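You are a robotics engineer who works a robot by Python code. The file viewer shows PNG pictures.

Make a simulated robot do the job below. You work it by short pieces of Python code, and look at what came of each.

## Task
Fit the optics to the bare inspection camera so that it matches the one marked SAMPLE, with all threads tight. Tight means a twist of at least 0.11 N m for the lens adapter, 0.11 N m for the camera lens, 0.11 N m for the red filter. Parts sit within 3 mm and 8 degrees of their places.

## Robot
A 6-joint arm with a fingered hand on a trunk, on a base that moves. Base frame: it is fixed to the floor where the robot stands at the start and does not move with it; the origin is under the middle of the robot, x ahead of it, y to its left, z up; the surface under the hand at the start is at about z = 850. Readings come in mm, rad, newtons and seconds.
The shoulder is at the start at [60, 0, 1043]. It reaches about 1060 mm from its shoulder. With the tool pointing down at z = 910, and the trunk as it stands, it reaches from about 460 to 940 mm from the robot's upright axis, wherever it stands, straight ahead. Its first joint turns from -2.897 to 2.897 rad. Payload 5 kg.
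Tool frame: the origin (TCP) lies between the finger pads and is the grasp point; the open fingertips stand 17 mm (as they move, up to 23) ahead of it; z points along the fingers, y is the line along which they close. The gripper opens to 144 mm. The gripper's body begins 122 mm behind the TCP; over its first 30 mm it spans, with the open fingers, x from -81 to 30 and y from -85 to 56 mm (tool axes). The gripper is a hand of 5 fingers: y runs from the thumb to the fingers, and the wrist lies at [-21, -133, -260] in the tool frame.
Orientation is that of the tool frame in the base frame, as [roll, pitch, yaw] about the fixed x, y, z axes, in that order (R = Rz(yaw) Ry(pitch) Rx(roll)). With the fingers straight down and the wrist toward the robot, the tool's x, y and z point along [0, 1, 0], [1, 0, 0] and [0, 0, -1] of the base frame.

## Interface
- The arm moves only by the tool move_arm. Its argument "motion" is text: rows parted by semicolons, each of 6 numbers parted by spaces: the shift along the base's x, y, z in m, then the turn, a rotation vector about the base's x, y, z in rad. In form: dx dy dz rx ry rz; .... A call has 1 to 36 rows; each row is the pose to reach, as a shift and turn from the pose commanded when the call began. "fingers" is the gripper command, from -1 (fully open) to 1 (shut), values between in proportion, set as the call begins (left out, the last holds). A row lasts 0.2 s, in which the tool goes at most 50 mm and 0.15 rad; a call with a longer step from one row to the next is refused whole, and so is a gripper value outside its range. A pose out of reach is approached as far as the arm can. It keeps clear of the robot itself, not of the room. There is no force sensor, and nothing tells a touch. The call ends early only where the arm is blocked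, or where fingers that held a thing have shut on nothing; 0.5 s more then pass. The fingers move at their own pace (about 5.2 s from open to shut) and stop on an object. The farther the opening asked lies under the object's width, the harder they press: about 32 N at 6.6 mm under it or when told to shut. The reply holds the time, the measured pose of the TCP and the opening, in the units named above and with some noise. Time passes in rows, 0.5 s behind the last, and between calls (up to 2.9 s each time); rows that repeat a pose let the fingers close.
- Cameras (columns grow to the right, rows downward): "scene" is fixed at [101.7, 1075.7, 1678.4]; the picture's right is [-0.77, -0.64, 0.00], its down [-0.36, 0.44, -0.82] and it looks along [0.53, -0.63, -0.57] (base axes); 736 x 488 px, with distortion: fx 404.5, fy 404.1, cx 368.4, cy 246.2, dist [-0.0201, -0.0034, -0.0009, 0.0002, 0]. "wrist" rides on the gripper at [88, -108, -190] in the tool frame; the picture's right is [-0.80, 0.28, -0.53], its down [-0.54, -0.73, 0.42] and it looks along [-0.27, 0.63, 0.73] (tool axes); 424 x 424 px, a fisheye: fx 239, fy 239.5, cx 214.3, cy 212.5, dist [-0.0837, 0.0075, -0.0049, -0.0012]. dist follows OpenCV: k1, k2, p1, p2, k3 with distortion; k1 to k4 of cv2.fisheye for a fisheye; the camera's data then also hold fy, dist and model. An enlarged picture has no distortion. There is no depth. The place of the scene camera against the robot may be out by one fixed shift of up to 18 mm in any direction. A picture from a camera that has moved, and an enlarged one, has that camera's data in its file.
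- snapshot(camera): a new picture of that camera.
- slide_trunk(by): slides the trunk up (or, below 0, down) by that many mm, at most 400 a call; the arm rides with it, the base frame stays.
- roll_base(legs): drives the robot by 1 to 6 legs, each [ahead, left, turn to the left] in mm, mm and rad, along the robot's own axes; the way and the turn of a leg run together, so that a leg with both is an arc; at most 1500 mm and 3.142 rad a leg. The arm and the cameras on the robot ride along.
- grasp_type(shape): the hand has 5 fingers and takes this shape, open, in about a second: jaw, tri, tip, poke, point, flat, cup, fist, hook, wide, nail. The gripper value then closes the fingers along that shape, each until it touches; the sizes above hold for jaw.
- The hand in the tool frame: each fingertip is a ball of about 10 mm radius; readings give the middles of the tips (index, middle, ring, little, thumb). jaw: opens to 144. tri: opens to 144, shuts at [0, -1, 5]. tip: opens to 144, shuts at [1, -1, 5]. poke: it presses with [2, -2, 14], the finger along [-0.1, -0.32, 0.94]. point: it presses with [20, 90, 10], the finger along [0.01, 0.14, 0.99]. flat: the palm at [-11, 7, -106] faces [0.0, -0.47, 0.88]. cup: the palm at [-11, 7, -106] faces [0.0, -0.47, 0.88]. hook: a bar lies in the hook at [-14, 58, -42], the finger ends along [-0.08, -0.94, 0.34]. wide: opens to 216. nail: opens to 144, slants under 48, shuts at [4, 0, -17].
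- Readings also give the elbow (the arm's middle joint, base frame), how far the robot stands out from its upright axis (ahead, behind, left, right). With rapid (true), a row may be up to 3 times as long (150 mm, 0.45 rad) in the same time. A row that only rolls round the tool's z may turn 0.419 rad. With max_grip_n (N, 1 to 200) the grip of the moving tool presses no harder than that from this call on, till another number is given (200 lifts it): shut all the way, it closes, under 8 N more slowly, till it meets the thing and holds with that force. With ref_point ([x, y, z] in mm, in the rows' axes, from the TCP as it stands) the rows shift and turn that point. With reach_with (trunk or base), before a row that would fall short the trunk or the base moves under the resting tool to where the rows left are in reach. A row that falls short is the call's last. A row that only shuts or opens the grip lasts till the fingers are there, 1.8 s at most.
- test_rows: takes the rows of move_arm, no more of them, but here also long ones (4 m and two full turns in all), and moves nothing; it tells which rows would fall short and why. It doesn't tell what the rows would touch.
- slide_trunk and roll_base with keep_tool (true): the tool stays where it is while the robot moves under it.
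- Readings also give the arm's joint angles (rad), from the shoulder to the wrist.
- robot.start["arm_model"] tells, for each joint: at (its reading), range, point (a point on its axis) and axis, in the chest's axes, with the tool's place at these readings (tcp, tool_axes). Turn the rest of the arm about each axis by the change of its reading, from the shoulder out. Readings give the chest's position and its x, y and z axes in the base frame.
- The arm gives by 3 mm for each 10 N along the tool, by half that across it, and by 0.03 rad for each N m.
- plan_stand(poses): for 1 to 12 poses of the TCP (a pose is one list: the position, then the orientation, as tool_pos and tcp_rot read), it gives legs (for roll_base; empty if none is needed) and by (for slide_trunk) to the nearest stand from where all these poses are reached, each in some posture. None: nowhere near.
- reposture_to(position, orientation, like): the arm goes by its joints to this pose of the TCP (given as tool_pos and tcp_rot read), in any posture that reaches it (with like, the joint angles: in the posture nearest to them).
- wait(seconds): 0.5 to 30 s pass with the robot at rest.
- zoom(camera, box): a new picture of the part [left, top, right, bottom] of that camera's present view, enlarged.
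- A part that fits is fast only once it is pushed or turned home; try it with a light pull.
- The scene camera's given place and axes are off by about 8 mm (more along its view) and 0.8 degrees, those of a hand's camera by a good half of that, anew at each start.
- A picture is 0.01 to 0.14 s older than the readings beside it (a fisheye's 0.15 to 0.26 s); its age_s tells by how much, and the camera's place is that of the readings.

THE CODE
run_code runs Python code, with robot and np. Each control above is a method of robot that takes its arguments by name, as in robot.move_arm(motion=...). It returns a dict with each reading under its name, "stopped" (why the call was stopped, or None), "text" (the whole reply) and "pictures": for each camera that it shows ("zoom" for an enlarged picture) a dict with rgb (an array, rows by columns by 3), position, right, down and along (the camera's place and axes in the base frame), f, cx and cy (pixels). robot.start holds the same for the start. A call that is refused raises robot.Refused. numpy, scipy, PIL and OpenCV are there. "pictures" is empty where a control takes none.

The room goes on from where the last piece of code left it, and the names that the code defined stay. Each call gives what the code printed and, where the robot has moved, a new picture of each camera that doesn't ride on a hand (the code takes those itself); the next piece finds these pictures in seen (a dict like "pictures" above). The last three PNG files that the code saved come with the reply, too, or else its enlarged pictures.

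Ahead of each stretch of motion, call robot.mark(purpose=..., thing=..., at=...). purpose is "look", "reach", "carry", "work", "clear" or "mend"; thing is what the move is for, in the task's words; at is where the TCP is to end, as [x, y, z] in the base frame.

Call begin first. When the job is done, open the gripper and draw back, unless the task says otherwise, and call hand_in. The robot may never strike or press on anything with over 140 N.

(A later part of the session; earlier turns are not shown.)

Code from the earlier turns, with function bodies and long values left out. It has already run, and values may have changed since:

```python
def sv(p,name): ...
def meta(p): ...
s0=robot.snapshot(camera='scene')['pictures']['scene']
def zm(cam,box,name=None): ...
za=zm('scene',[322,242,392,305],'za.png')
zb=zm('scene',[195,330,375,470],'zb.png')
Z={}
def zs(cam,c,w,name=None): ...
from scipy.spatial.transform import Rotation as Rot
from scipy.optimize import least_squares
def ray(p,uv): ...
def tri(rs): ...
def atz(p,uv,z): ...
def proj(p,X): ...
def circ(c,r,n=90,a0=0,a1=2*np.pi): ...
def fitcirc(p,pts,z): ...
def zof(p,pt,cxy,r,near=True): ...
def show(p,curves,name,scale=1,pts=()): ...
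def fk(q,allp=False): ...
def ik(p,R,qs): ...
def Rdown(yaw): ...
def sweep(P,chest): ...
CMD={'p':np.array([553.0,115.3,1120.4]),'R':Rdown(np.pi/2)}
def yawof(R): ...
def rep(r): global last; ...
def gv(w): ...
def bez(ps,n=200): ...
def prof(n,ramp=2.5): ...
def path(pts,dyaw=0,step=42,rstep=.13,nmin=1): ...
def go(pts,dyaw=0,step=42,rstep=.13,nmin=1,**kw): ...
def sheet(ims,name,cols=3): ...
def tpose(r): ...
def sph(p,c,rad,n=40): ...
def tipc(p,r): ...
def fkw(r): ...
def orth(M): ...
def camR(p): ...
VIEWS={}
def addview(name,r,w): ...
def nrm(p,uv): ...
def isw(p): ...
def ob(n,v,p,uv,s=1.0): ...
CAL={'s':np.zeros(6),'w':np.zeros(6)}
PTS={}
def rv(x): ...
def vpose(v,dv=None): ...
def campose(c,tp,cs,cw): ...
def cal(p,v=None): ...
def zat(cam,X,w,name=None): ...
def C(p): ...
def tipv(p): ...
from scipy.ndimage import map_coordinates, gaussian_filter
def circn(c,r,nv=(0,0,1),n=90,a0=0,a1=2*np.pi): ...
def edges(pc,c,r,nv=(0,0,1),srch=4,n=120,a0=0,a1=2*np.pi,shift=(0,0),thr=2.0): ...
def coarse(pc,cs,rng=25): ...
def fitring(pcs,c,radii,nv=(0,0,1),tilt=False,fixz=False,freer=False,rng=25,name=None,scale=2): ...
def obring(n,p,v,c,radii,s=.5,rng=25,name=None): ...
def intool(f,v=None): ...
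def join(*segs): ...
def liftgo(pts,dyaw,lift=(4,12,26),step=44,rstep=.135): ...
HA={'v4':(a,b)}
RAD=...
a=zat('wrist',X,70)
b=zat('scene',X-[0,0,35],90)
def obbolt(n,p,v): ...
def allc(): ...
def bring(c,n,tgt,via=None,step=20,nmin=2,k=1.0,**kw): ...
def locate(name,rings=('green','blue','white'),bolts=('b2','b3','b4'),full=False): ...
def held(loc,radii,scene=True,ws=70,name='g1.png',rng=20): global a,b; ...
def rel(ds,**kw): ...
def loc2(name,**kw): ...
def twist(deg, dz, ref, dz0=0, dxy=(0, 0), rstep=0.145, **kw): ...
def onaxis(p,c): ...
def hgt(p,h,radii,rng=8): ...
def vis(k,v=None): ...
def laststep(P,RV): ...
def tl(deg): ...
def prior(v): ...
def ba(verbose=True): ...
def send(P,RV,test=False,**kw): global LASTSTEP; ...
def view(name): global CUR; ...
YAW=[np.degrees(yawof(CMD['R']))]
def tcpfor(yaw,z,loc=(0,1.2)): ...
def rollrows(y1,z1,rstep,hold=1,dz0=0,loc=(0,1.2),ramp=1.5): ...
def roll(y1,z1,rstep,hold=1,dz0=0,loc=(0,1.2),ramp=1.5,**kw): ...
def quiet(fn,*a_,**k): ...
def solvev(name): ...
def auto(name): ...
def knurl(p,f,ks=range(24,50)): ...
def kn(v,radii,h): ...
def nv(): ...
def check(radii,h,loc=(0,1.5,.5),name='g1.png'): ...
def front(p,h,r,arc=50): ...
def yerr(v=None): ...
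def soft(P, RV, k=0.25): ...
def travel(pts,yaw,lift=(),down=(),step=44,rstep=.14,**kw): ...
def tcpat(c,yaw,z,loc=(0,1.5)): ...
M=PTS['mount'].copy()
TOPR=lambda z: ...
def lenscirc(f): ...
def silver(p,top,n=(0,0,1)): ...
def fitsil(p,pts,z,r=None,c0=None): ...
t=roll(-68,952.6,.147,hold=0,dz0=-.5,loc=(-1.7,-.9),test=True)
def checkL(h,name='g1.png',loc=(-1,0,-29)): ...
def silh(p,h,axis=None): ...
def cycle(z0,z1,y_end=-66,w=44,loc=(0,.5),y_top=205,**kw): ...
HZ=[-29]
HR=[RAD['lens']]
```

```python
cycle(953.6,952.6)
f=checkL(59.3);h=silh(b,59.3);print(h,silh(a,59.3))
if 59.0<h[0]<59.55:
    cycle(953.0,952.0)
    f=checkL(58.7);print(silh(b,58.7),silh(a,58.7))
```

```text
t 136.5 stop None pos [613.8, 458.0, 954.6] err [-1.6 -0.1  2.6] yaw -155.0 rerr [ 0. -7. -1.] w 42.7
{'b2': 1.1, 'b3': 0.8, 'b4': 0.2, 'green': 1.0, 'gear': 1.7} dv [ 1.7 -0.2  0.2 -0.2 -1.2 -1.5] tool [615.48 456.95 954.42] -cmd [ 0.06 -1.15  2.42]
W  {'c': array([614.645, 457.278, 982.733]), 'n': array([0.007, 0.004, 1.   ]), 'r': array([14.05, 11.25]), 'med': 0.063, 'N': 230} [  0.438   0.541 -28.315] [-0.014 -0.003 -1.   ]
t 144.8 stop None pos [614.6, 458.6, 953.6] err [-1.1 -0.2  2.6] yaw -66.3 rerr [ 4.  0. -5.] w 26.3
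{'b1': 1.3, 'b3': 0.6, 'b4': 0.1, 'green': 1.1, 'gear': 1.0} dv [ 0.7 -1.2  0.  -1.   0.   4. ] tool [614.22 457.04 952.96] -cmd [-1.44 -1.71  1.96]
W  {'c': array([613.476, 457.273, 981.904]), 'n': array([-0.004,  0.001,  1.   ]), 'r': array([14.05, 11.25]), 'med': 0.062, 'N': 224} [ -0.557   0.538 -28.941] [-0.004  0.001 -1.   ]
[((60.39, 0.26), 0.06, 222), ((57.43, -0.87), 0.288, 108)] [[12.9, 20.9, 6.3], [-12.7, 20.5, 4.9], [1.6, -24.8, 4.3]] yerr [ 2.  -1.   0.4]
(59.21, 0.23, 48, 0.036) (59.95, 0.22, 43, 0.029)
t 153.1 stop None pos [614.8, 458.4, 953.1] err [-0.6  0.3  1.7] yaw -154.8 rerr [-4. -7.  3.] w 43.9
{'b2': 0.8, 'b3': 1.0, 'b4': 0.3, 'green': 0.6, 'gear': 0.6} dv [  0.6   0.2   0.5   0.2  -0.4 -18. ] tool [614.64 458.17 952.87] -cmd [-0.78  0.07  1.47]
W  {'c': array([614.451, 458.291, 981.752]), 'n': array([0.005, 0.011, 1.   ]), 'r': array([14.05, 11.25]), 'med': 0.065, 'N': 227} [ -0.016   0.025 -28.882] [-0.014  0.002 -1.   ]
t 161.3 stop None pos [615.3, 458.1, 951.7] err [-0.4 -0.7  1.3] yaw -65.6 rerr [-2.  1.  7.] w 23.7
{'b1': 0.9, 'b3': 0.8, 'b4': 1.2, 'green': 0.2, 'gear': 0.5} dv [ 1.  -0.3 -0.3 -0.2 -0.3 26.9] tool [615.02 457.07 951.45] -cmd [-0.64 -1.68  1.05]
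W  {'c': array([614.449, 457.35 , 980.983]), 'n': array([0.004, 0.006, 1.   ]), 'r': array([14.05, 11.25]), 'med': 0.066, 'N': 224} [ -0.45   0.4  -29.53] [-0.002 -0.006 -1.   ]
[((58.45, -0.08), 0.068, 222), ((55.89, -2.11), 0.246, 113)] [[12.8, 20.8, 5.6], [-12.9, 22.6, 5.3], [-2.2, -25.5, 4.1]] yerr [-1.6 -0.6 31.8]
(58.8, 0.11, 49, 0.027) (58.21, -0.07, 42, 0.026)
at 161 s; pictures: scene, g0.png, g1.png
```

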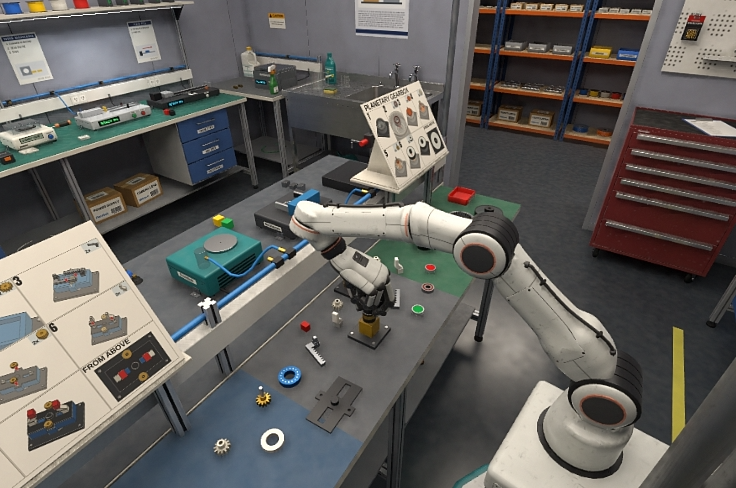

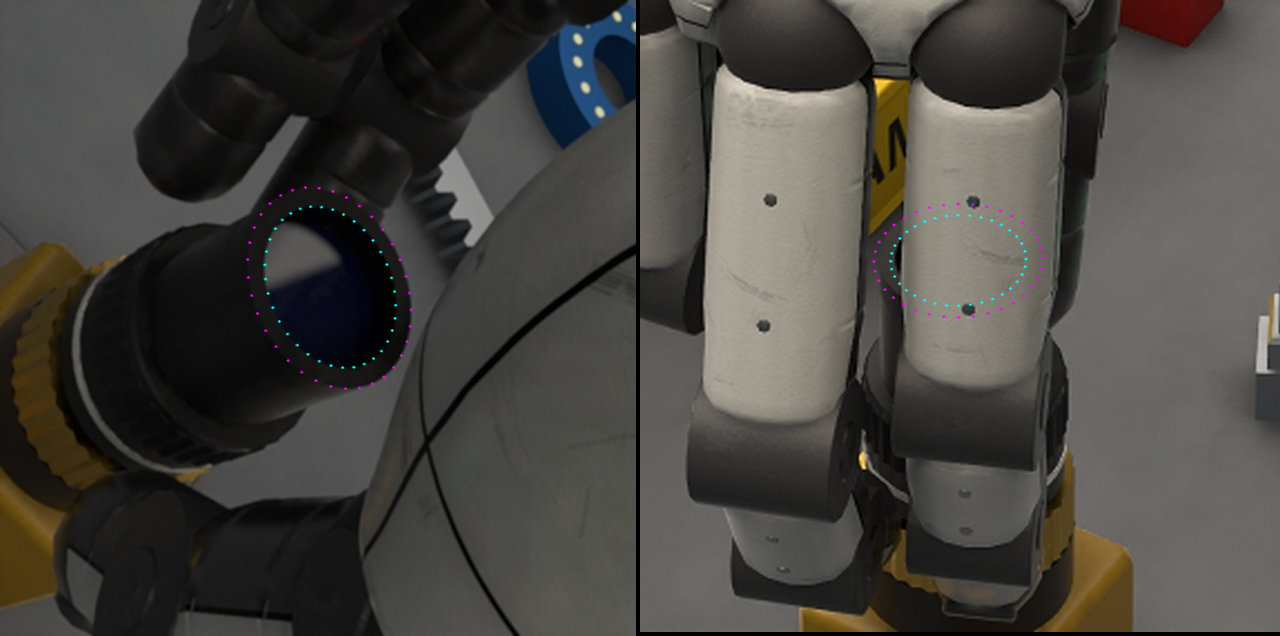

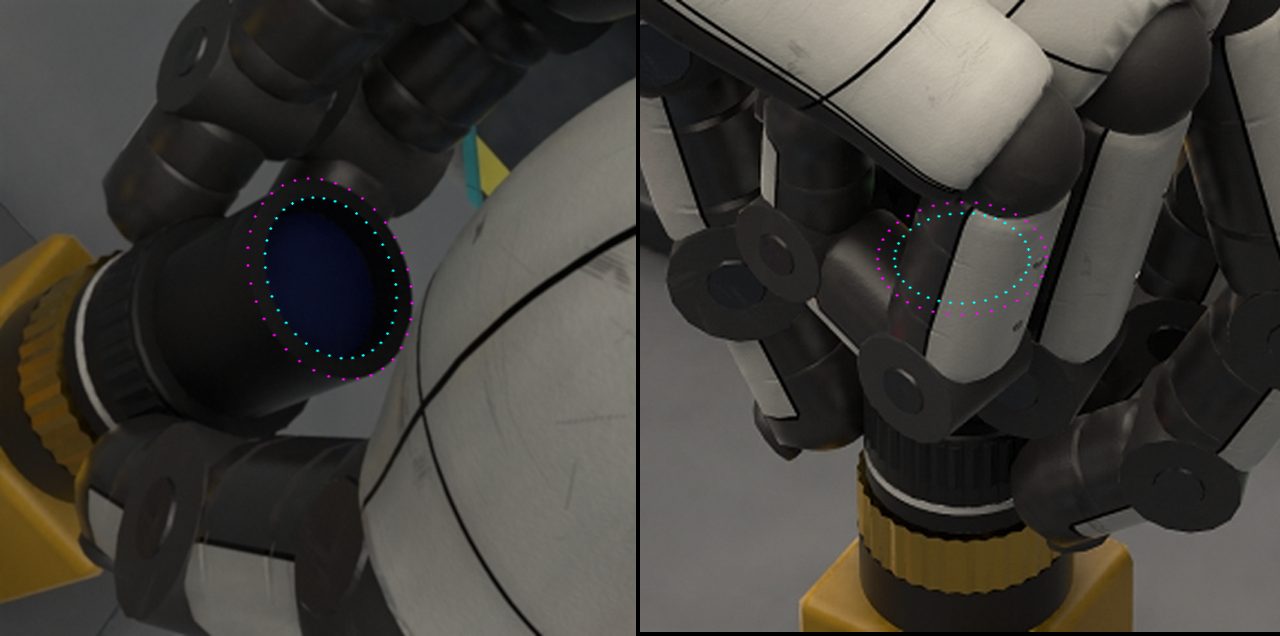

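```python
def ribs(p,z0,z1,r,arc=(-60,10),ks=range(20,48)):
    pc=C(p);M=PTS['mount'];a0=np.arctan2(*(pc['position']-M)[1::-1]);an=a0+np.radians(np.arange(arc[0],arc[1],.25))
    im=np.asarray(pc['rgb']).astype(float).mean(2);v=0
    for z in np.linspace(z0,z1,15):
        q=proj(pc,M+np.c_[r*np.cos(an),r*np.sin(an),z+0*an]);v=v+map_coordinates(im,[q[:,1],q[:,0]],order=1)/15
    v=v-gaussian_filter(v,30);w=np.hanning(len(v));A={k:(v*w*np.exp(1j*k*(an-an.mean()))).sum()/w.sum()*2 for k in ks};k=max(A,key=lambda k:abs(A[k]))
    return k,round(abs(A[k]),1),round(np.degrees(np.angle(A[k]))/k,2)
pb=zat('scene',M+[0,0,20],40);print(ribs(pb,22,29,17.2),ribs(pb,2,10,18.4,(-50,40),[36]))
P,RV=rollrows(-73,952.0,.06,hold=0,loc=(0,.5),ramp=2.5);P,RV=soft(P,RV,.1)
t=send(P,RV,test=True);print(t[:40]);assert t.startswith('every')
send(P,RV,max_grip_n=16,fingers=1);YAW[0]=-73
f=checkL(58.7,name='/tmp/x.jpg')
pa=zat('scene',M+[0,0,20],40);print(ribs(pa,22,29,17.2),ribs(pa,2,10,18.4,(-50,40),[36]),silh(pa,58.7))
sheet([pb['rgb'][:,130:600],pa['rgb'][:,130:600]],'g1.png')
```

```text
(36, np.float64(1.8), np.float64(-2.89)) (36, np.float64(0.6), np.float64(2.74))
every row is in reach
fingertips at the 
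t 162.5 stop None pos [615.2, 457.9, 951.5] err [-0.5 -0.8  1.1] yaw -72.4 rerr [ 3. -5. 10.] w 22.9
{'b1': 0.5, 'b3': 0.3, 'b4': 0.3, 'green': 1.4, 'gear': 2.0} dv [ 0.2 -0.6  0.  -0.5 -0.1  5. ] tool [614.32 456.79 951.74] -cmd [-1.37 -1.9   1.34]
W  {'c': array([613.386, 457.342, 981.328]), 'n': array([-0.005,  0.005,  1.   ]), 'r': array([14.05, 11.25]), 'med': 0.063, 'N': 224} [ -0.844   0.549 -29.59 ] [-0.007 -0.002 -1.   ]
[((59.91, 0.29), 0.062, 225), ((58.41, 1.91), 0.358, 97)] [[13.3, 19.3, 5.2], [-12.2, 22.9, 4.8], [-3.1, -24.6, 4.2]] yerr [ 2.9 -5.1 15.2]
(36, np.float64(1.8), np.float64(-3.15)) (36, np.float64(0.5), np.float64(2.78)) (58.69, 0.16, 46, 0.036)
at 162 s; pictures: scene, g1.png
```

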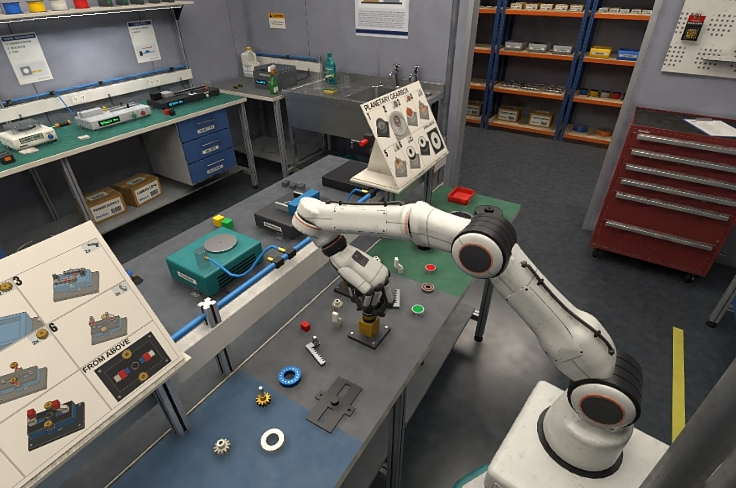

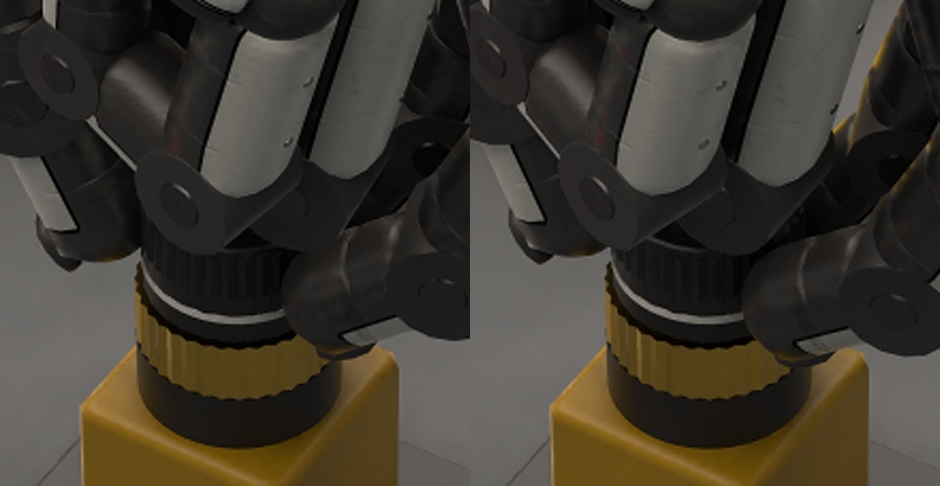

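```python
w5=cal(VIEWS['v5']['w'],'v5');sc=cal(s0)
print('board corner',tri([ray(sc,(189,358)),ray(w5,(572/2,158/2))]))
zbc=cal(zb)
for n,q,z in[('rack end',(497,112),860),('rack heel',(447,57),860),('brass gear',(297,237),862),('plate',(556,159),854),('plate ear',(490,207),854),('plate',(440,303),854),('white gear',(153,400),862),('post',(185,152),850)]: print(n,atz(zbc,q,z))
quiet(ba,False);print({k:PTS[k].round(2) for k in('mount','blue','white','red')},CAL)
```

```text
board corner (array([ 706.576,  896.487, 1075.145]), [1.0, 1.0])
rack end [637.365 620.773 860.   ]
rack heel [707.023 607.41  860.   ]
brass gear [665.522 786.782 862.   ]
plate [576.573 620.486 854.   ]
plate ear [584.435 680.687 854.   ]
plate [556.363 754.784 854.   ]
white gear [640.886 917.263 862.   ]
post [797.284 790.263 850.   ]
{'mount': array([613.73, 457.71, 922.49]), 'blue': array([669.47, 702.7 , 864.8 ]), 'white': array([570.14, 838.08, 860.89]), 'red': array([641.47, 101.01, 865.7 ])} {'s': array([ -9.418,  -0.824,  13.591,  -3.504, -13.37 ,   3.533]), 'w': array([ 5.523,  0.729,  0.374, -3.604, -4.694,  1.371])}
at 162 s; pictures: none, as the robot has not moved
```

```python
M=PTS['mount'].copy();OFF=np.array([-1.3,-1.1,1.7])
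g=tcpat(PTS['blue'],90,867.5,loc=(0,.7))
robot.mark(purpose='reach',thing='ring light',at=g.tolist())
travel([CMD['p']+[0,0,80],g+[-10,-40,140],g+[0,0,30]],90,lift=(.3,.8,3,12,28),down=(14,24,28.5,29.8,30),fingers=gv(78),rstep=.146)
view(nv());print(vpose(CUR)[0]-CMD['p'],last['fingertips'])
f=held([0,.7,2.7],RAD['blue'],ws=120)
```

```text
t 169.9 stop None pos [669.4, 703.4, 867.4] err [-0.7 -0.4  1.6] yaw 89.9 rerr [-7.  2. -2.] w 77.9
[-1.319 -0.944  2.417] [[12.8, 49.2, 5.8], [-12.6, 49.3, 5.4], [-34.8, -10.6, -79.2], [-52.0, -12.2, -87.5], [-0.4, -49.6, 3.7]]
W  {'c': array([669.767, 701.873, 865.16 ]), 'n': array([-0.007, -0.003,  1.   ]), 'r': array([28. , 14.3]), 'med': 0.084, 'N': 240} [-0.967  1.027  3.061] [-0.009 -0.008 -1.   ]
WS {'c': array([669.992, 701.653, 864.702]), 'n': array([-0.012, -0.001,  1.   ]), 'r': array([28. , 14.3]), 'med': 0.092, 'N': 318} [-1.184  1.253  3.52 ] [-0.007 -0.013 -1.   ]
at 170 s; pictures: scene, g1.png
```

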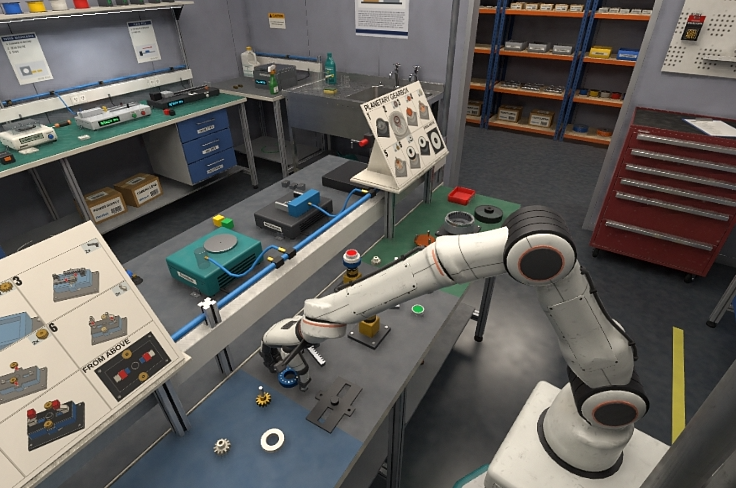

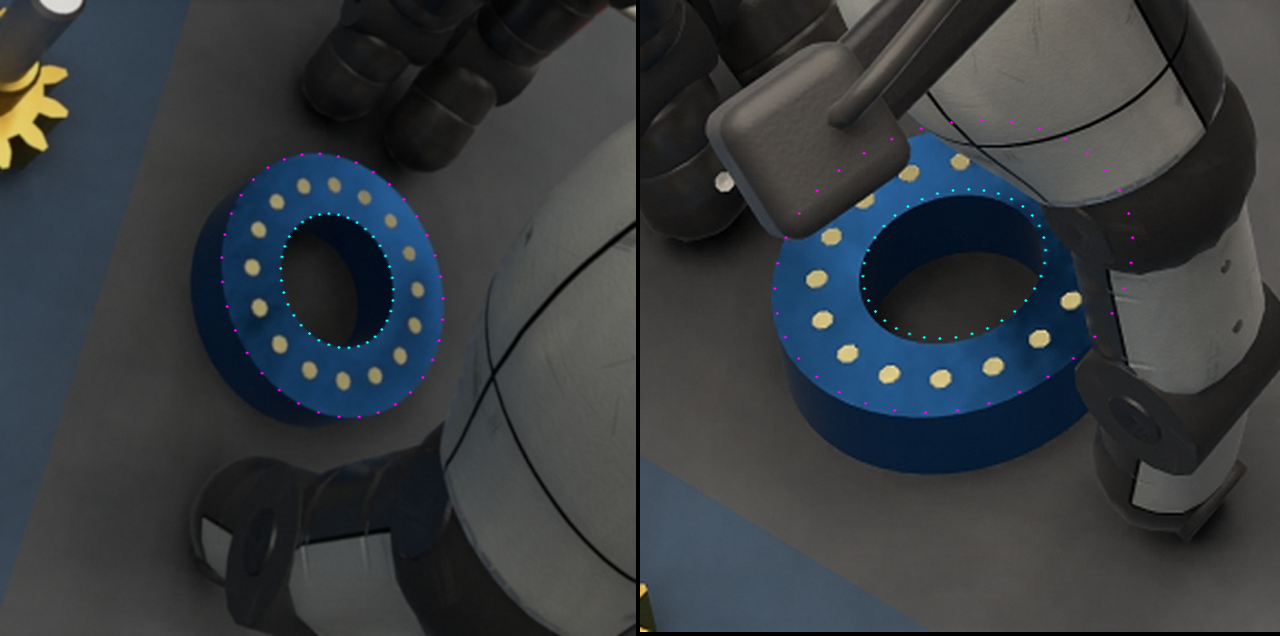

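```python
fb0=f;d=CMD['R']@np.array([-1.0,.5,1.2])
rel([d]*7,fingers=1,max_grip_n=10);print(last['fingertips'])
view(nv());f=held([0,.7,2],RAD['blue'],ws=90,scene=False)
```

```text
t 171.8 stop None pos [670.4, 703.5, 868.0] err [-0.2  0.7  3.4] yaw 89.9 rerr [-7.  2. -2.] w 47.4
[[11.8, 31.4, 5.7], [-12.0, 32.4, 6.2], [-35.4, -9.5, -82.1], [-50.7, -10.4, -91.2], [-0.6, -37.6, 3.5]]
W  {'c': array([667.733, 701.611, 864.71 ]), 'n': array([0.001, 0.002, 1.   ]), 'r': array([28. , 14.3]), 'med': 0.063, 'N': 224} [-1.101 -1.883  3.294] [-0.002  0.    -1.   ]
at 172 s; pictures: scene, g1.png
```

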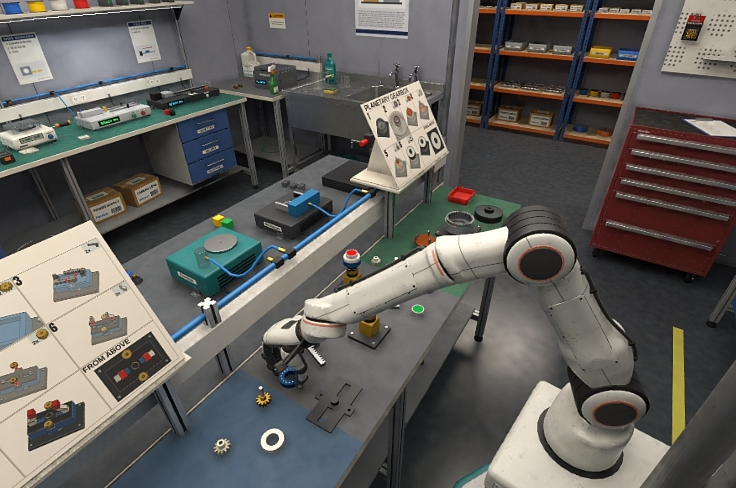

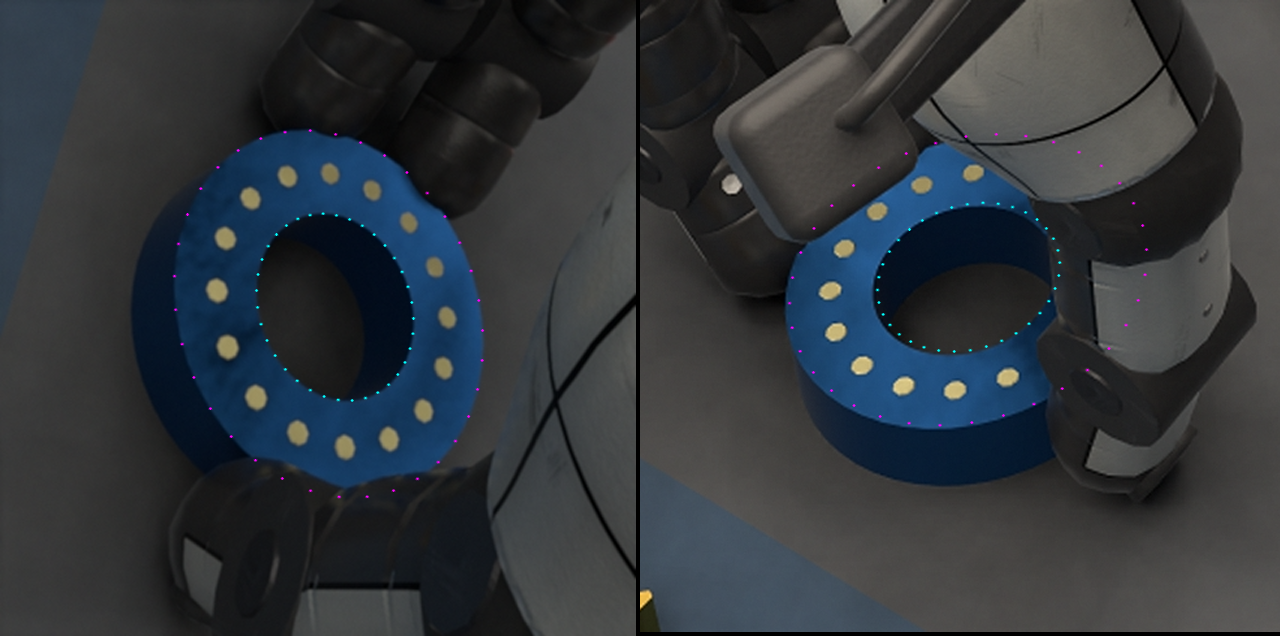

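```python
LT=M[2]+58.6
g=tcpat(M,112,LT+14+4+3.3,loc=(-1,-1.5))
robot.mark(purpose='carry',thing='ring light',at=(g-[0,0,28]).tolist())
travel([CMD['p']+[0,-10,165],g+[0,15,45],g+[0,0,12]],112,lift=(3,10,22),down=(6,10.5,11.8,12))
LAND=['green','red','white','samp','gear']
auto(nv());f=held([-1,-1.5,3.3],RAD['blue'],ws=90);print(last['fingertips'])
def bottom(f,h): n=f['n']/np.linalg.norm(f['n']);return f['c']-n*h
print('bottom-axis',bottom(f,14)-np.r_[M[:2],LT])
```

```text
t 175.1 stop None pos [615.4, 460.3, 1003.4] err [-0.6  0.   2.7] yaw 112.2 rerr [-1.  2.  3.] w 47.0
{'b1': 0.4, 'b2': 0.6, 'b3': 0.2, 'green': 0.4} dv [-0.1 -0.5 -0.  -0.2  0.1 -0.2] tool [ 614.67  459.08 1003.35] -cmd [-1.37 -1.22  2.66]
W  {'c': array([613.834, 457.498, 999.906]), 'n': array([ 0.01 , -0.017,  1.   ]), 'r': array([28. , 14.3]), 'med': 0.075, 'N': 216} [-1.146 -1.359  3.445] [-0.02 -0.   -1.  ]
WS {'c': array([614.332, 457.25 , 998.85 ]), 'n': array([ 0.006, -0.022,  1.   ]), 'r': array([28. , 14.3]), 'med': 0.126, 'N': 440} [-1.562 -0.987  4.5  ] [-0.024 -0.006 -1.   ]
[[11.8, 31.4, 5.7], [-11.8, 31.9, 4.5], [-35.7, -6.0, -93.1], [-51.8, -7.5, -100.2], [-0.6, -37.6, 3.5]]
bottom-axis [ 0.522 -0.153  3.765]
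at 175 s; pictures: scene, g1.png
```

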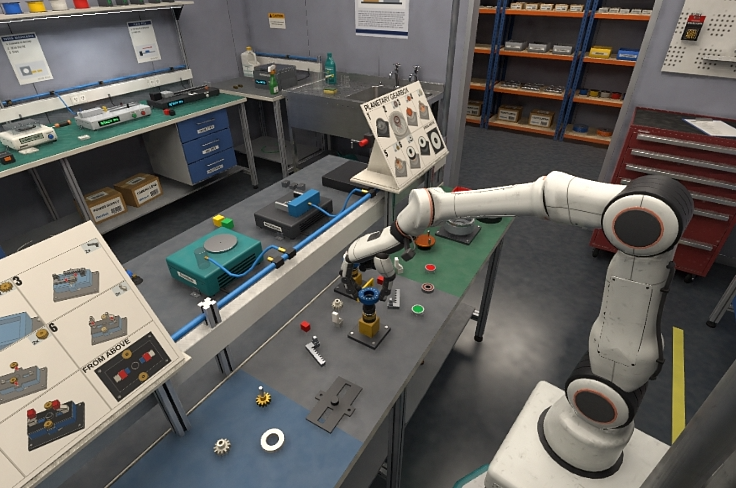

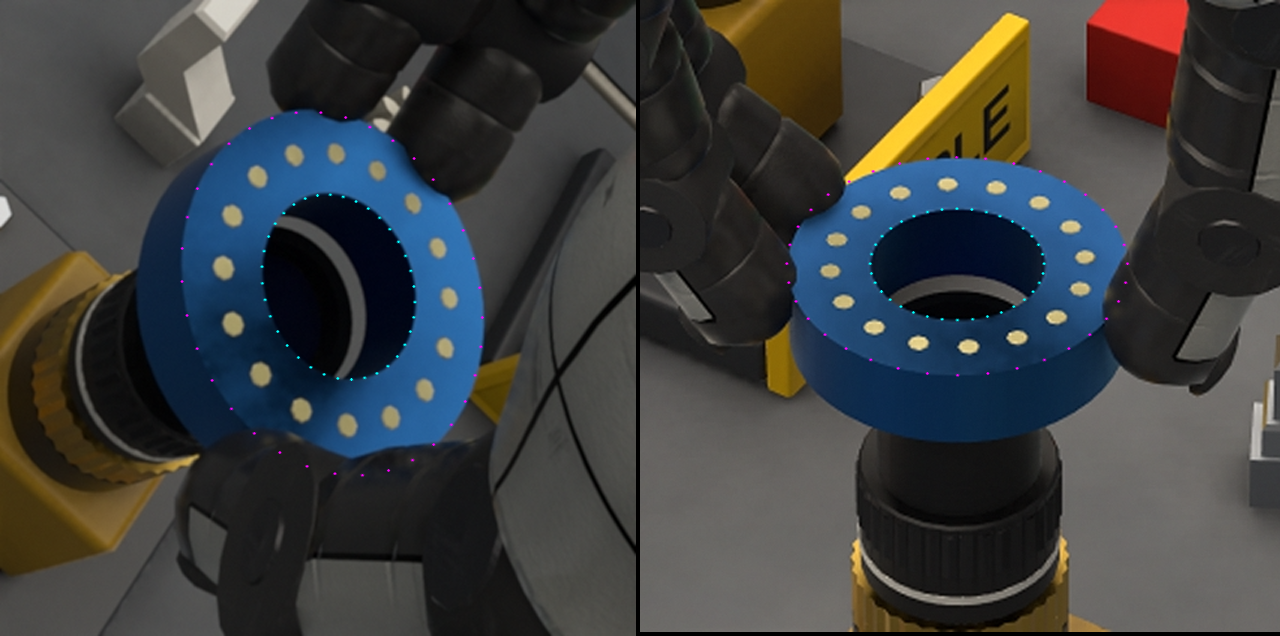

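```python
def relax(f,radii,h_sil=58.7):
    rs=[]
    for p in HA[CUR]:
        g_=fitring([C(p)],f['c'],radii,f['n'],tilt=True,fixz=True,freer=True,rng=3)
        try: s=silh(p,h_sil)
        except Exception as e: s=None
        print(onaxis(C(p),g_['c']),g_['n'],g_['r'],'silver',s)
relax(f,RAD['blue'])
def arcfit(p,h,r,arc=45):
    pc=C(p);a0=np.arctan2(*(pc['position']-M)[1::-1])+np.pi
    e=edges(pc,M+[0,0,h],r,srch=4,n=100,a0=a0-np.radians(arc),a1=a0+np.radians(arc));X=np.array([atz(pc,q,M[2]+h) for q in e])[:,:2]
    s=least_squares(lambda x:np.linalg.norm(X-x,axis=1)-r,M[:2],loss='cauchy',f_scale=.1);return onaxis(pc,np.r_[s.x,M[2]+h]),len(X)
print([arcfit(p,58.7,11.25) for p in HA[CUR]])
```

```text
(77.65, -0.18) [ 0.011 -0.025  1.   ] [28.294 14.312] silver (58.92, 0.07, 56, 0.027)
(76.88, 0.02) [ 0.01  -0.022  1.   ] [28.022 14.262] silver (58.71, 0.2, 71, 0.029)
[((59.61, 0.04), 100), ((59.08, 0.15), 83)]
at 175 s; pictures: none, as the robot has not moved
```

```python
c=np.array([M[0]+.03,M[1]-.24,f['c'][2]])
bring(c,[.01,-.022,1],[M[0],M[1],c[2]-5.8],step=1.8,nmin=6)
auto(nv());f=held([-1,-1.5,3.5],RAD['blue'],ws=90);relax(f,RAD['blue']);print([arcfit(p,58.9,11.25) for p in HA[CUR]],last['fingertips'])
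```

```text
t 176.6 stop None pos [614.8, 460.2, 996.6] err [-1.2 -0.4  1.7] yaw 112.0 rerr [-4.  7. -1.] w 47.5
{'b1': 0.1, 'b2': 0.1, 'b3': 0.2, 'green': 0.8} dv [-0.2 -0.5  0.5 -0.1  0.4 -0.1] tool [614.8  459.56 997.17] -cmd [-1.17 -1.08  2.31]
W  {'c': array([613.993, 458.025, 993.322]), 'n': array([-0.003,  0.015,  1.   ]), 'r': array([28. , 14.3]), 'med': 0.065, 'N': 214} [-1.028 -1.305  3.879] [-0.009 -0.001 -1.   ]
WS {'c': array([613.868, 458.012, 993.21 ]), 'n': array([-0.008,  0.021,  1.   ]), 'r': array([28. , 14.3]), 'med': 0.08, 'N': 437} [-0.99  -1.425  3.99 ] [-0.002 -0.004 -1.   ]
(71.04, 0.37) [-0.002  0.005  1.   ] [28.163 14.251] silver (58.88, -0.07, 56, 0.037)
(70.54, 0.22) [-0.005  0.019  1.   ] [28.085 14.269] silver (58.86, 0.01, 71, 0.049)
[((59.4, -0.12), 100), ((59.13, 0.01), 100)] [[11.8, 31.4, 5.7], [-13.0, 32.5, 5.0], [-35.7, -6.0, -93.1], [-51.8, -7.5, -100.2], [1.2, -37.0, 4.2]]
at 177 s; pictures: scene, g1.png
```

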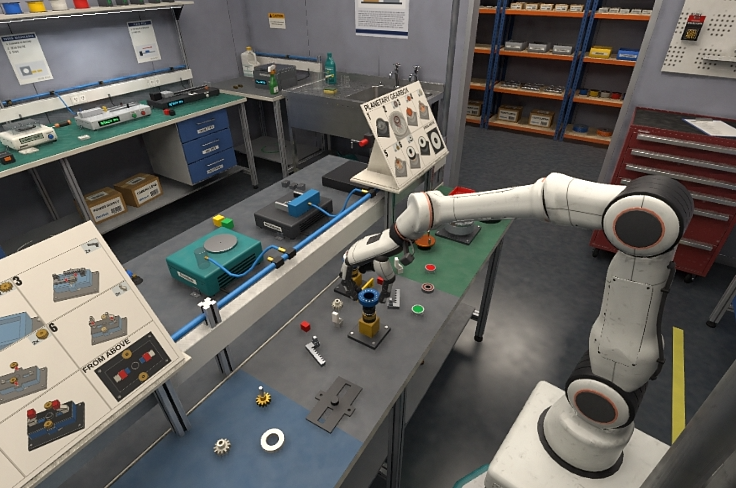

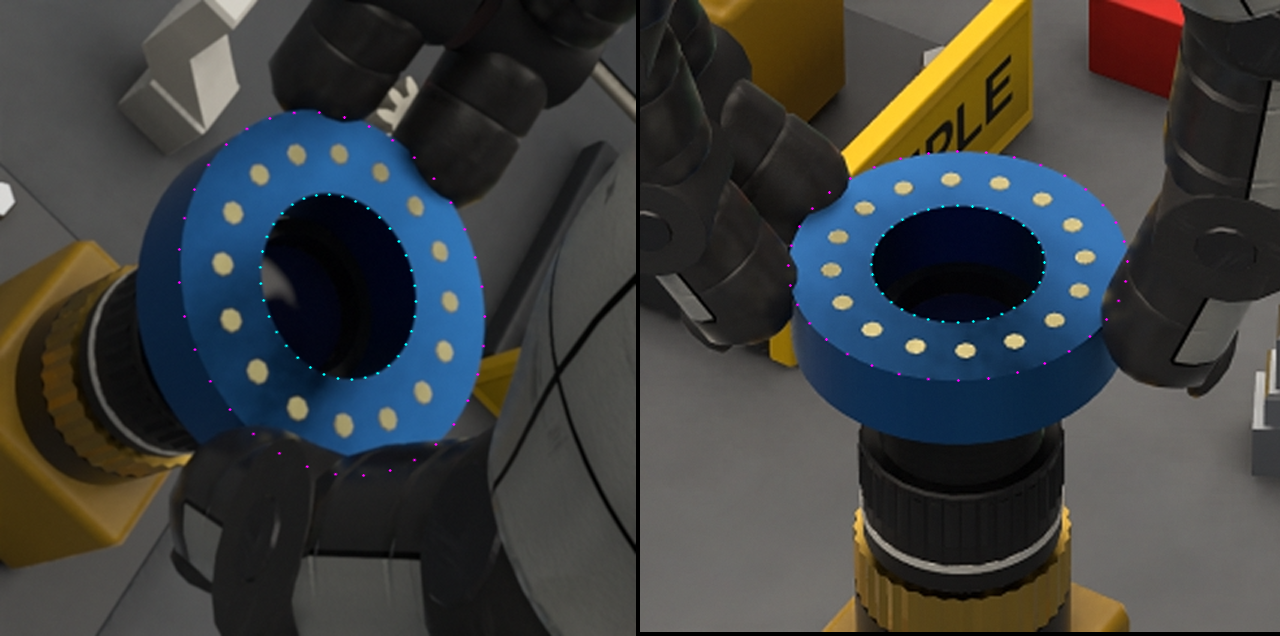

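```python
c=np.array([M[0]+.0,M[1]+.35,M[2]+70.7])
bring(c,[-.003,.011,1],M+[0,0,47.6],step=3.5,nmin=6)
auto(nv());f=held([-1,-1.5,3.5],[28.],ws=90,scene=False);print(hgt(b,48.3,[28.]),front(b,48.3,28.),last['fingertips'])
def fronts(h,r):
    M0_=PTS['mount'].copy();PTS['mount']=np.r_[PTS['samp'][:2],M0_[2]]
    try: return front(Z['samp'],h,r)
    finally: PTS['mount']=M0_
print('sample blue top',fronts(48.3,28),'white top',fronts(58.3,25),'blue bottom',fronts(34.3,28),'own bottom',front(b,34.3,28.))
```

```text
t 178.6 stop None pos [615.6, 459.1, 973.3] err [-0.4 -1.1  1.5] yaw 112.2 rerr [-1.  0.  3.] w 47.5
{'b1': 0.7, 'b2': 0.5, 'b3': 0.1, 'green': 0.9} dv [-0.3 -0.2  0.8 -0.6  0.2  0.1] tool [614.56 459.17 974.32] -cmd [-1.42 -1.08  2.55]
W  {'c': array([613.124, 457.655, 971.626]), 'n': array([-0.006,  0.004,  1.   ]), 'r': array([28.]), 'med': 0.009, 'N': 101} [-0.825 -1.901  2.704] [-0.007 -0.004 -1.   ]
((48.54, -0.08), 0.145, 98) 48.41 [[12.0, 31.0, 5.8], [-12.0, 32.2, 5.2], [-35.7, -6.0, -93.1], [-51.8, -7.5, -100.2], [-0.4, -37.9, 3.6]]
sample blue top 47.83 white top 58.15 blue bottom 33.79 own bottom 34.41
at 179 s; pictures: scene, g1.png
```

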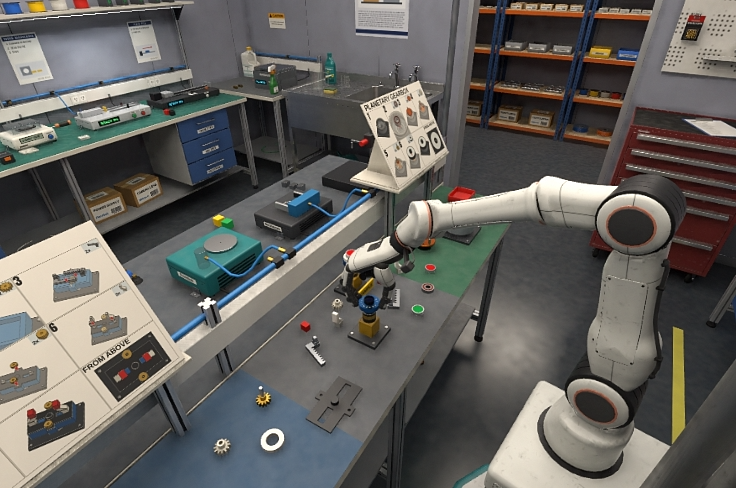

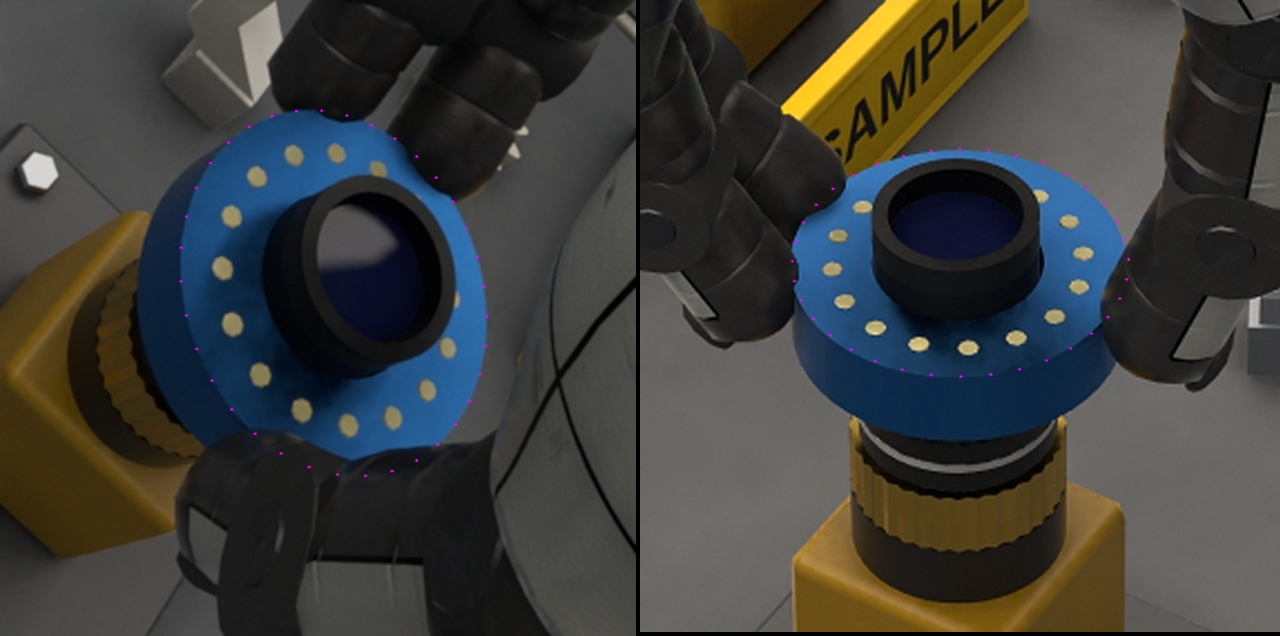

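```python
def travel2(pts,yaw,tilt=0.,lift=(),down=(),step=44,rstep=.14,**kw):
    Rt=Rdown(np.radians(yaw))@rv([tilt,0,0]);w=Rot.from_matrix(Rt@CMD['R'].T).as_rotvec();an=np.linalg.norm(w)+1e-9
    assert abs(yaw-YAW[0])<170
    sp=CMD['p'].copy();P=[sp+[0,0,h] for h in lift];RV=[np.zeros(3)]*len(lift)
    if lift: CMD['p']=P[-1]
    p,r=path(pts,an,step,rstep);CMD['p']=sp;r=[w*x[2]/an for x in r]
    i0=1 if lift else 0
    P+=list(p[i0:]);RV+=list(r[i0:])
    if len(down):
        e=P[-1];P.pop(-2);RV.pop(-2);P+=[e-[0,0,d] for d in down];RV+=[RV[-1]]*len(down)
    else: P,RV=soft(P,RV,.1)
    t=send(P,RV,test=True)
    if not t.startswith('every row is in reach'): print(t);raise RuntimeError('not in reach')
    r=send(P,RV,**kw);YAW[0]=yaw;return r
OFF=np.array([-1.3,-1.1,2.3])
g=tcpat(PTS['white'],112,867.3,loc=(-.3,-.5))
robot.mark(purpose='reach',thing='diffuser',at=g.tolist())
travel2([CMD['p']+[0,0,65],g+[0,-30,150],g+[0,0,28]],112,-.03,lift=(.2,.5,2,10,22),down=(13,22,26.5,27.8,28),fingers=gv(68))
view(nv());print(vpose(CUR)[0]-CMD['p'],last['fingertips'])
f=held([0,0,6.4],RAD['white'],ws=110,scene=False)
p=zat('scene',M+[0,0,40],60,'g2.png');print('blue',front(p,48.3,28.),hgt(p,48.3,[28.]),'lens',hgt(p,58.7,RAD['lens']))
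```

```text
t 184.1 stop None pos [570.2, 841.4, 868.4] err [-1.6  1.8  3.4] yaw 112.3 rerr [-7.  9.  5.] w 68.0
[-2.006  1.072  3.551] [[12.8, 43.9, 5.4], [-11.8, 44.2, 6.1], [-34.9, -10.0, -78.7], [-51.9, -12.5, -87.8], [-0.9, -46.3, 3.4]]
W  {'c': array([570.292, 838.815, 861.235]), 'n': array([ 0.   , -0.003,  1.   ]), 'r': array([25. , 14.3]), 'med': 0.084, 'N': 240} [-1.938 -0.385  7.314] [-0.005  0.018 -1.   ]
blue 47.78 ((47.85, -0.01), 0.056, 120) lens ((58.99, 0.2), 0.056, 238)
at 184 s; pictures: scene, g1.png, g2.png
```

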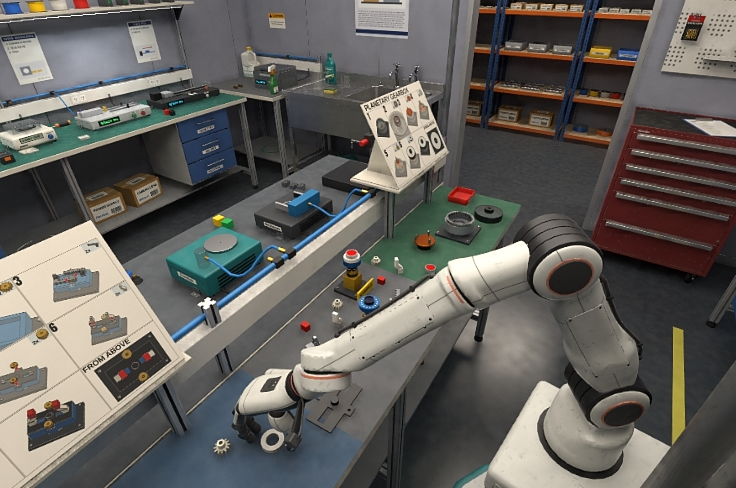

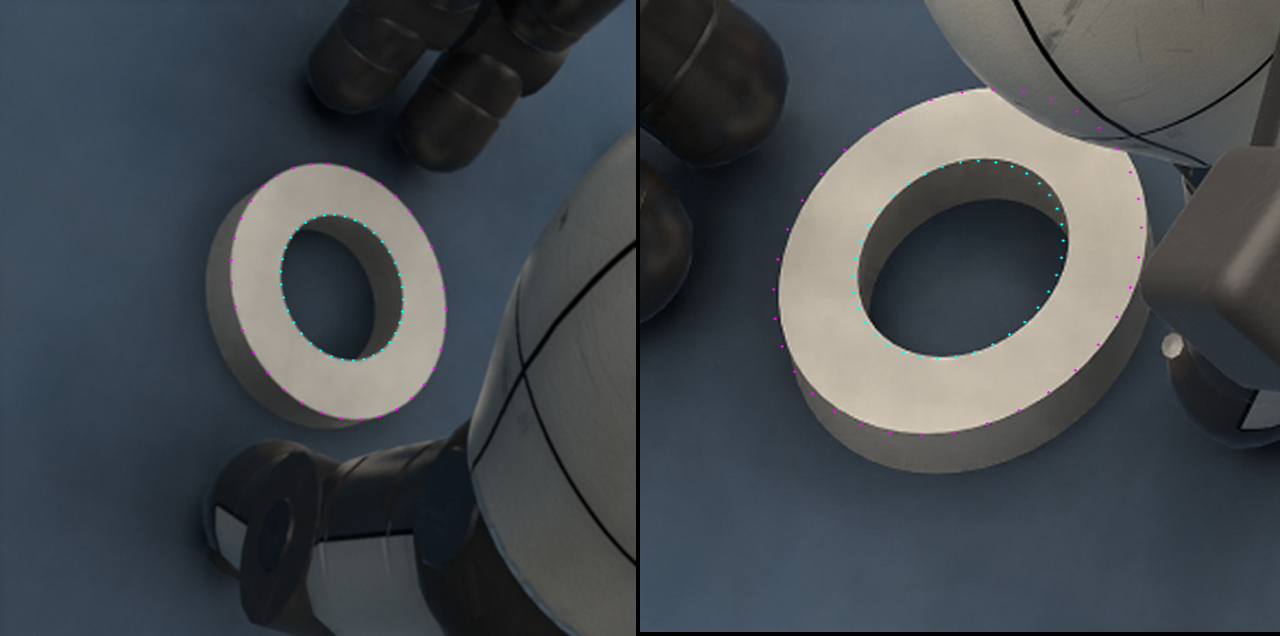

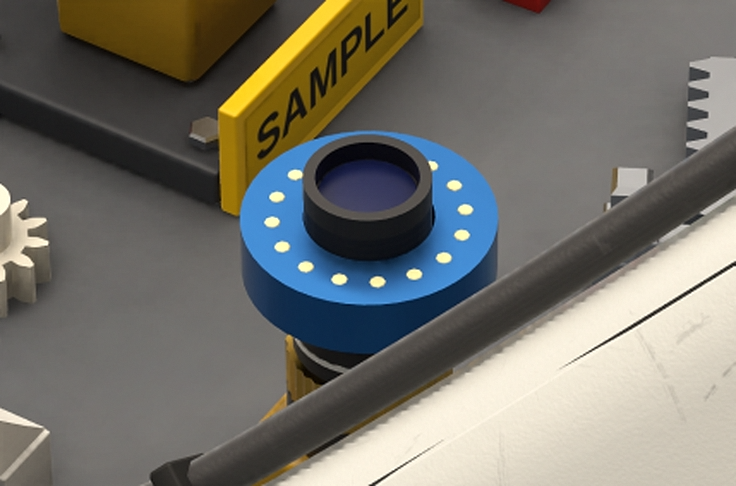

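```python
d=CMD['R']@np.array([-1.6,0,0]);w=CMD['R']@np.array([.025,0,0])
send([CMD['p']+d+[0,0,-.9]]*7,[w]*7,fingers=1,max_grip_n=8);print(last['fingertips'])
view(nv());f=held([0,0,7],RAD['white'],ws=90,scene=False)
```

```text
t 186.0 stop None pos [570.3, 838.7, 868.7] err [-2.1  0.5  4.6] yaw 112.2 rerr [-8.  5.  4.] w 37.7
[[12.1, 25.6, 5.9], [-11.9, 26.3, 5.8], [-34.9, -9.3, -84.2], [-50.7, -11.2, -92.9], [0.1, -36.3, 5.8]]
W  {'c': array([567.521, 837.053, 861.008]), 'n': array([-0.001,  0.003,  1.   ]), 'r': array([25. , 14.3]), 'med': 0.065, 'N': 214} [-0.422 -3.093  7.326] [-0.001 -0.001 -1.   ]
at 186 s; pictures: scene, g1.png
```

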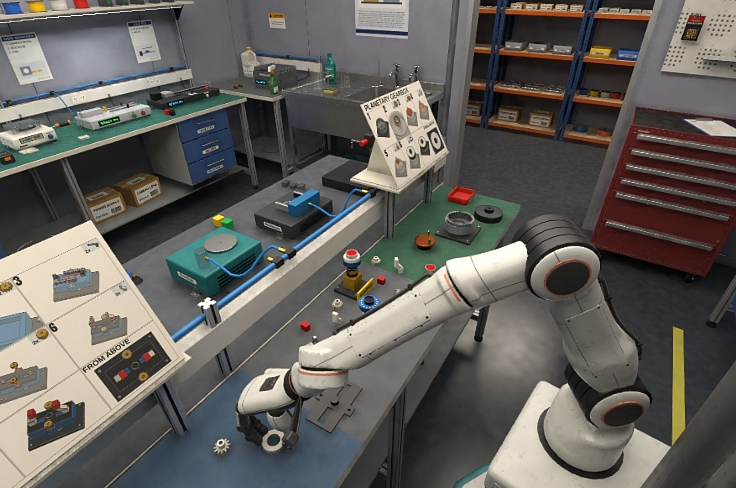

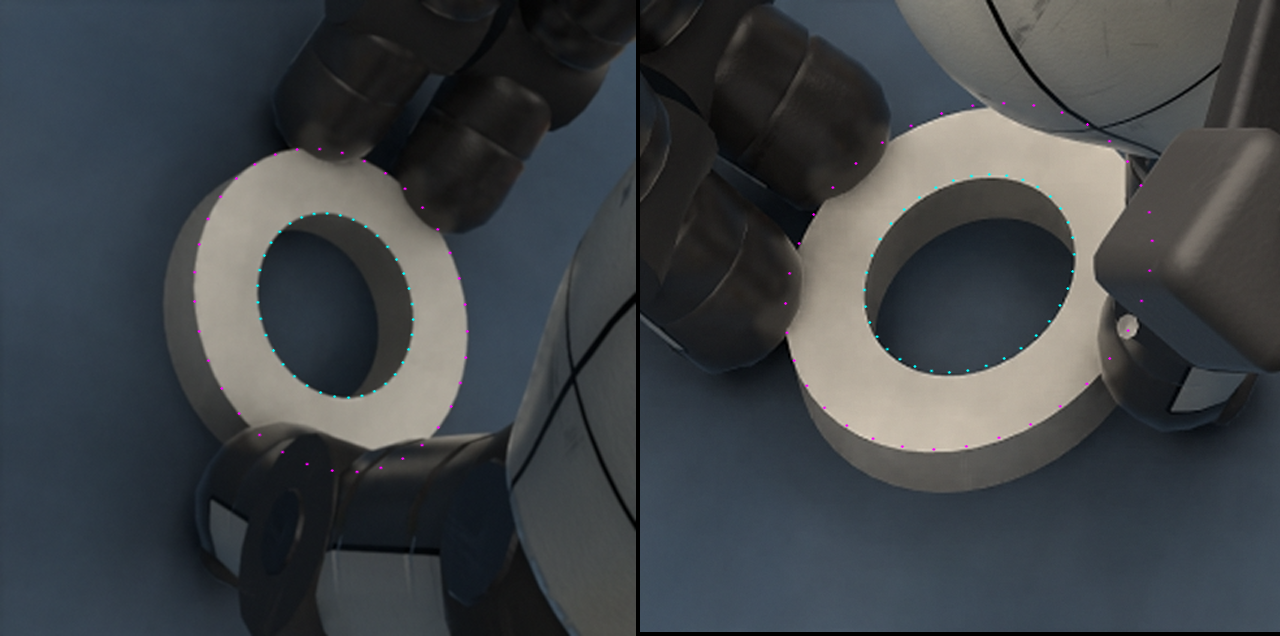

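```python
g=tcpat(M,112,LT+10+4+7.3,loc=(-.4,-2.8))
robot.mark(purpose='carry',thing='diffuser',at=(g-[0,0,15]).tolist())
rel([[0,0,z] for z in(2,5,10,15)]);print(last['fingertips'])
view(nv());f=held([0,-3,7.3],RAD['white'],ws=90,scene=False)
```

```text
t 187.3 stop None pos [570.5, 838.6, 879.1] err [-1.9  0.4  0. ] yaw 112.1 rerr [-8.  1.  2.] w 38.0
[[12.0, 26.2, 4.8], [-12.9, 26.8, 5.1], [-36.1, -5.9, -93.0], [-51.9, -8.2, -99.9], [0.1, -36.3, 5.8]]
W  {'c': array([567.755, 837.08 , 870.668]), 'n': array([-0.012, -0.025,  1.   ]), 'r': array([25. , 14.3]), 'med': 0.065, 'N': 208} [-0.42  -2.959  7.598] [-0.026 -0.02  -1.   ]
at 187 s; pictures: scene, g1.png
```

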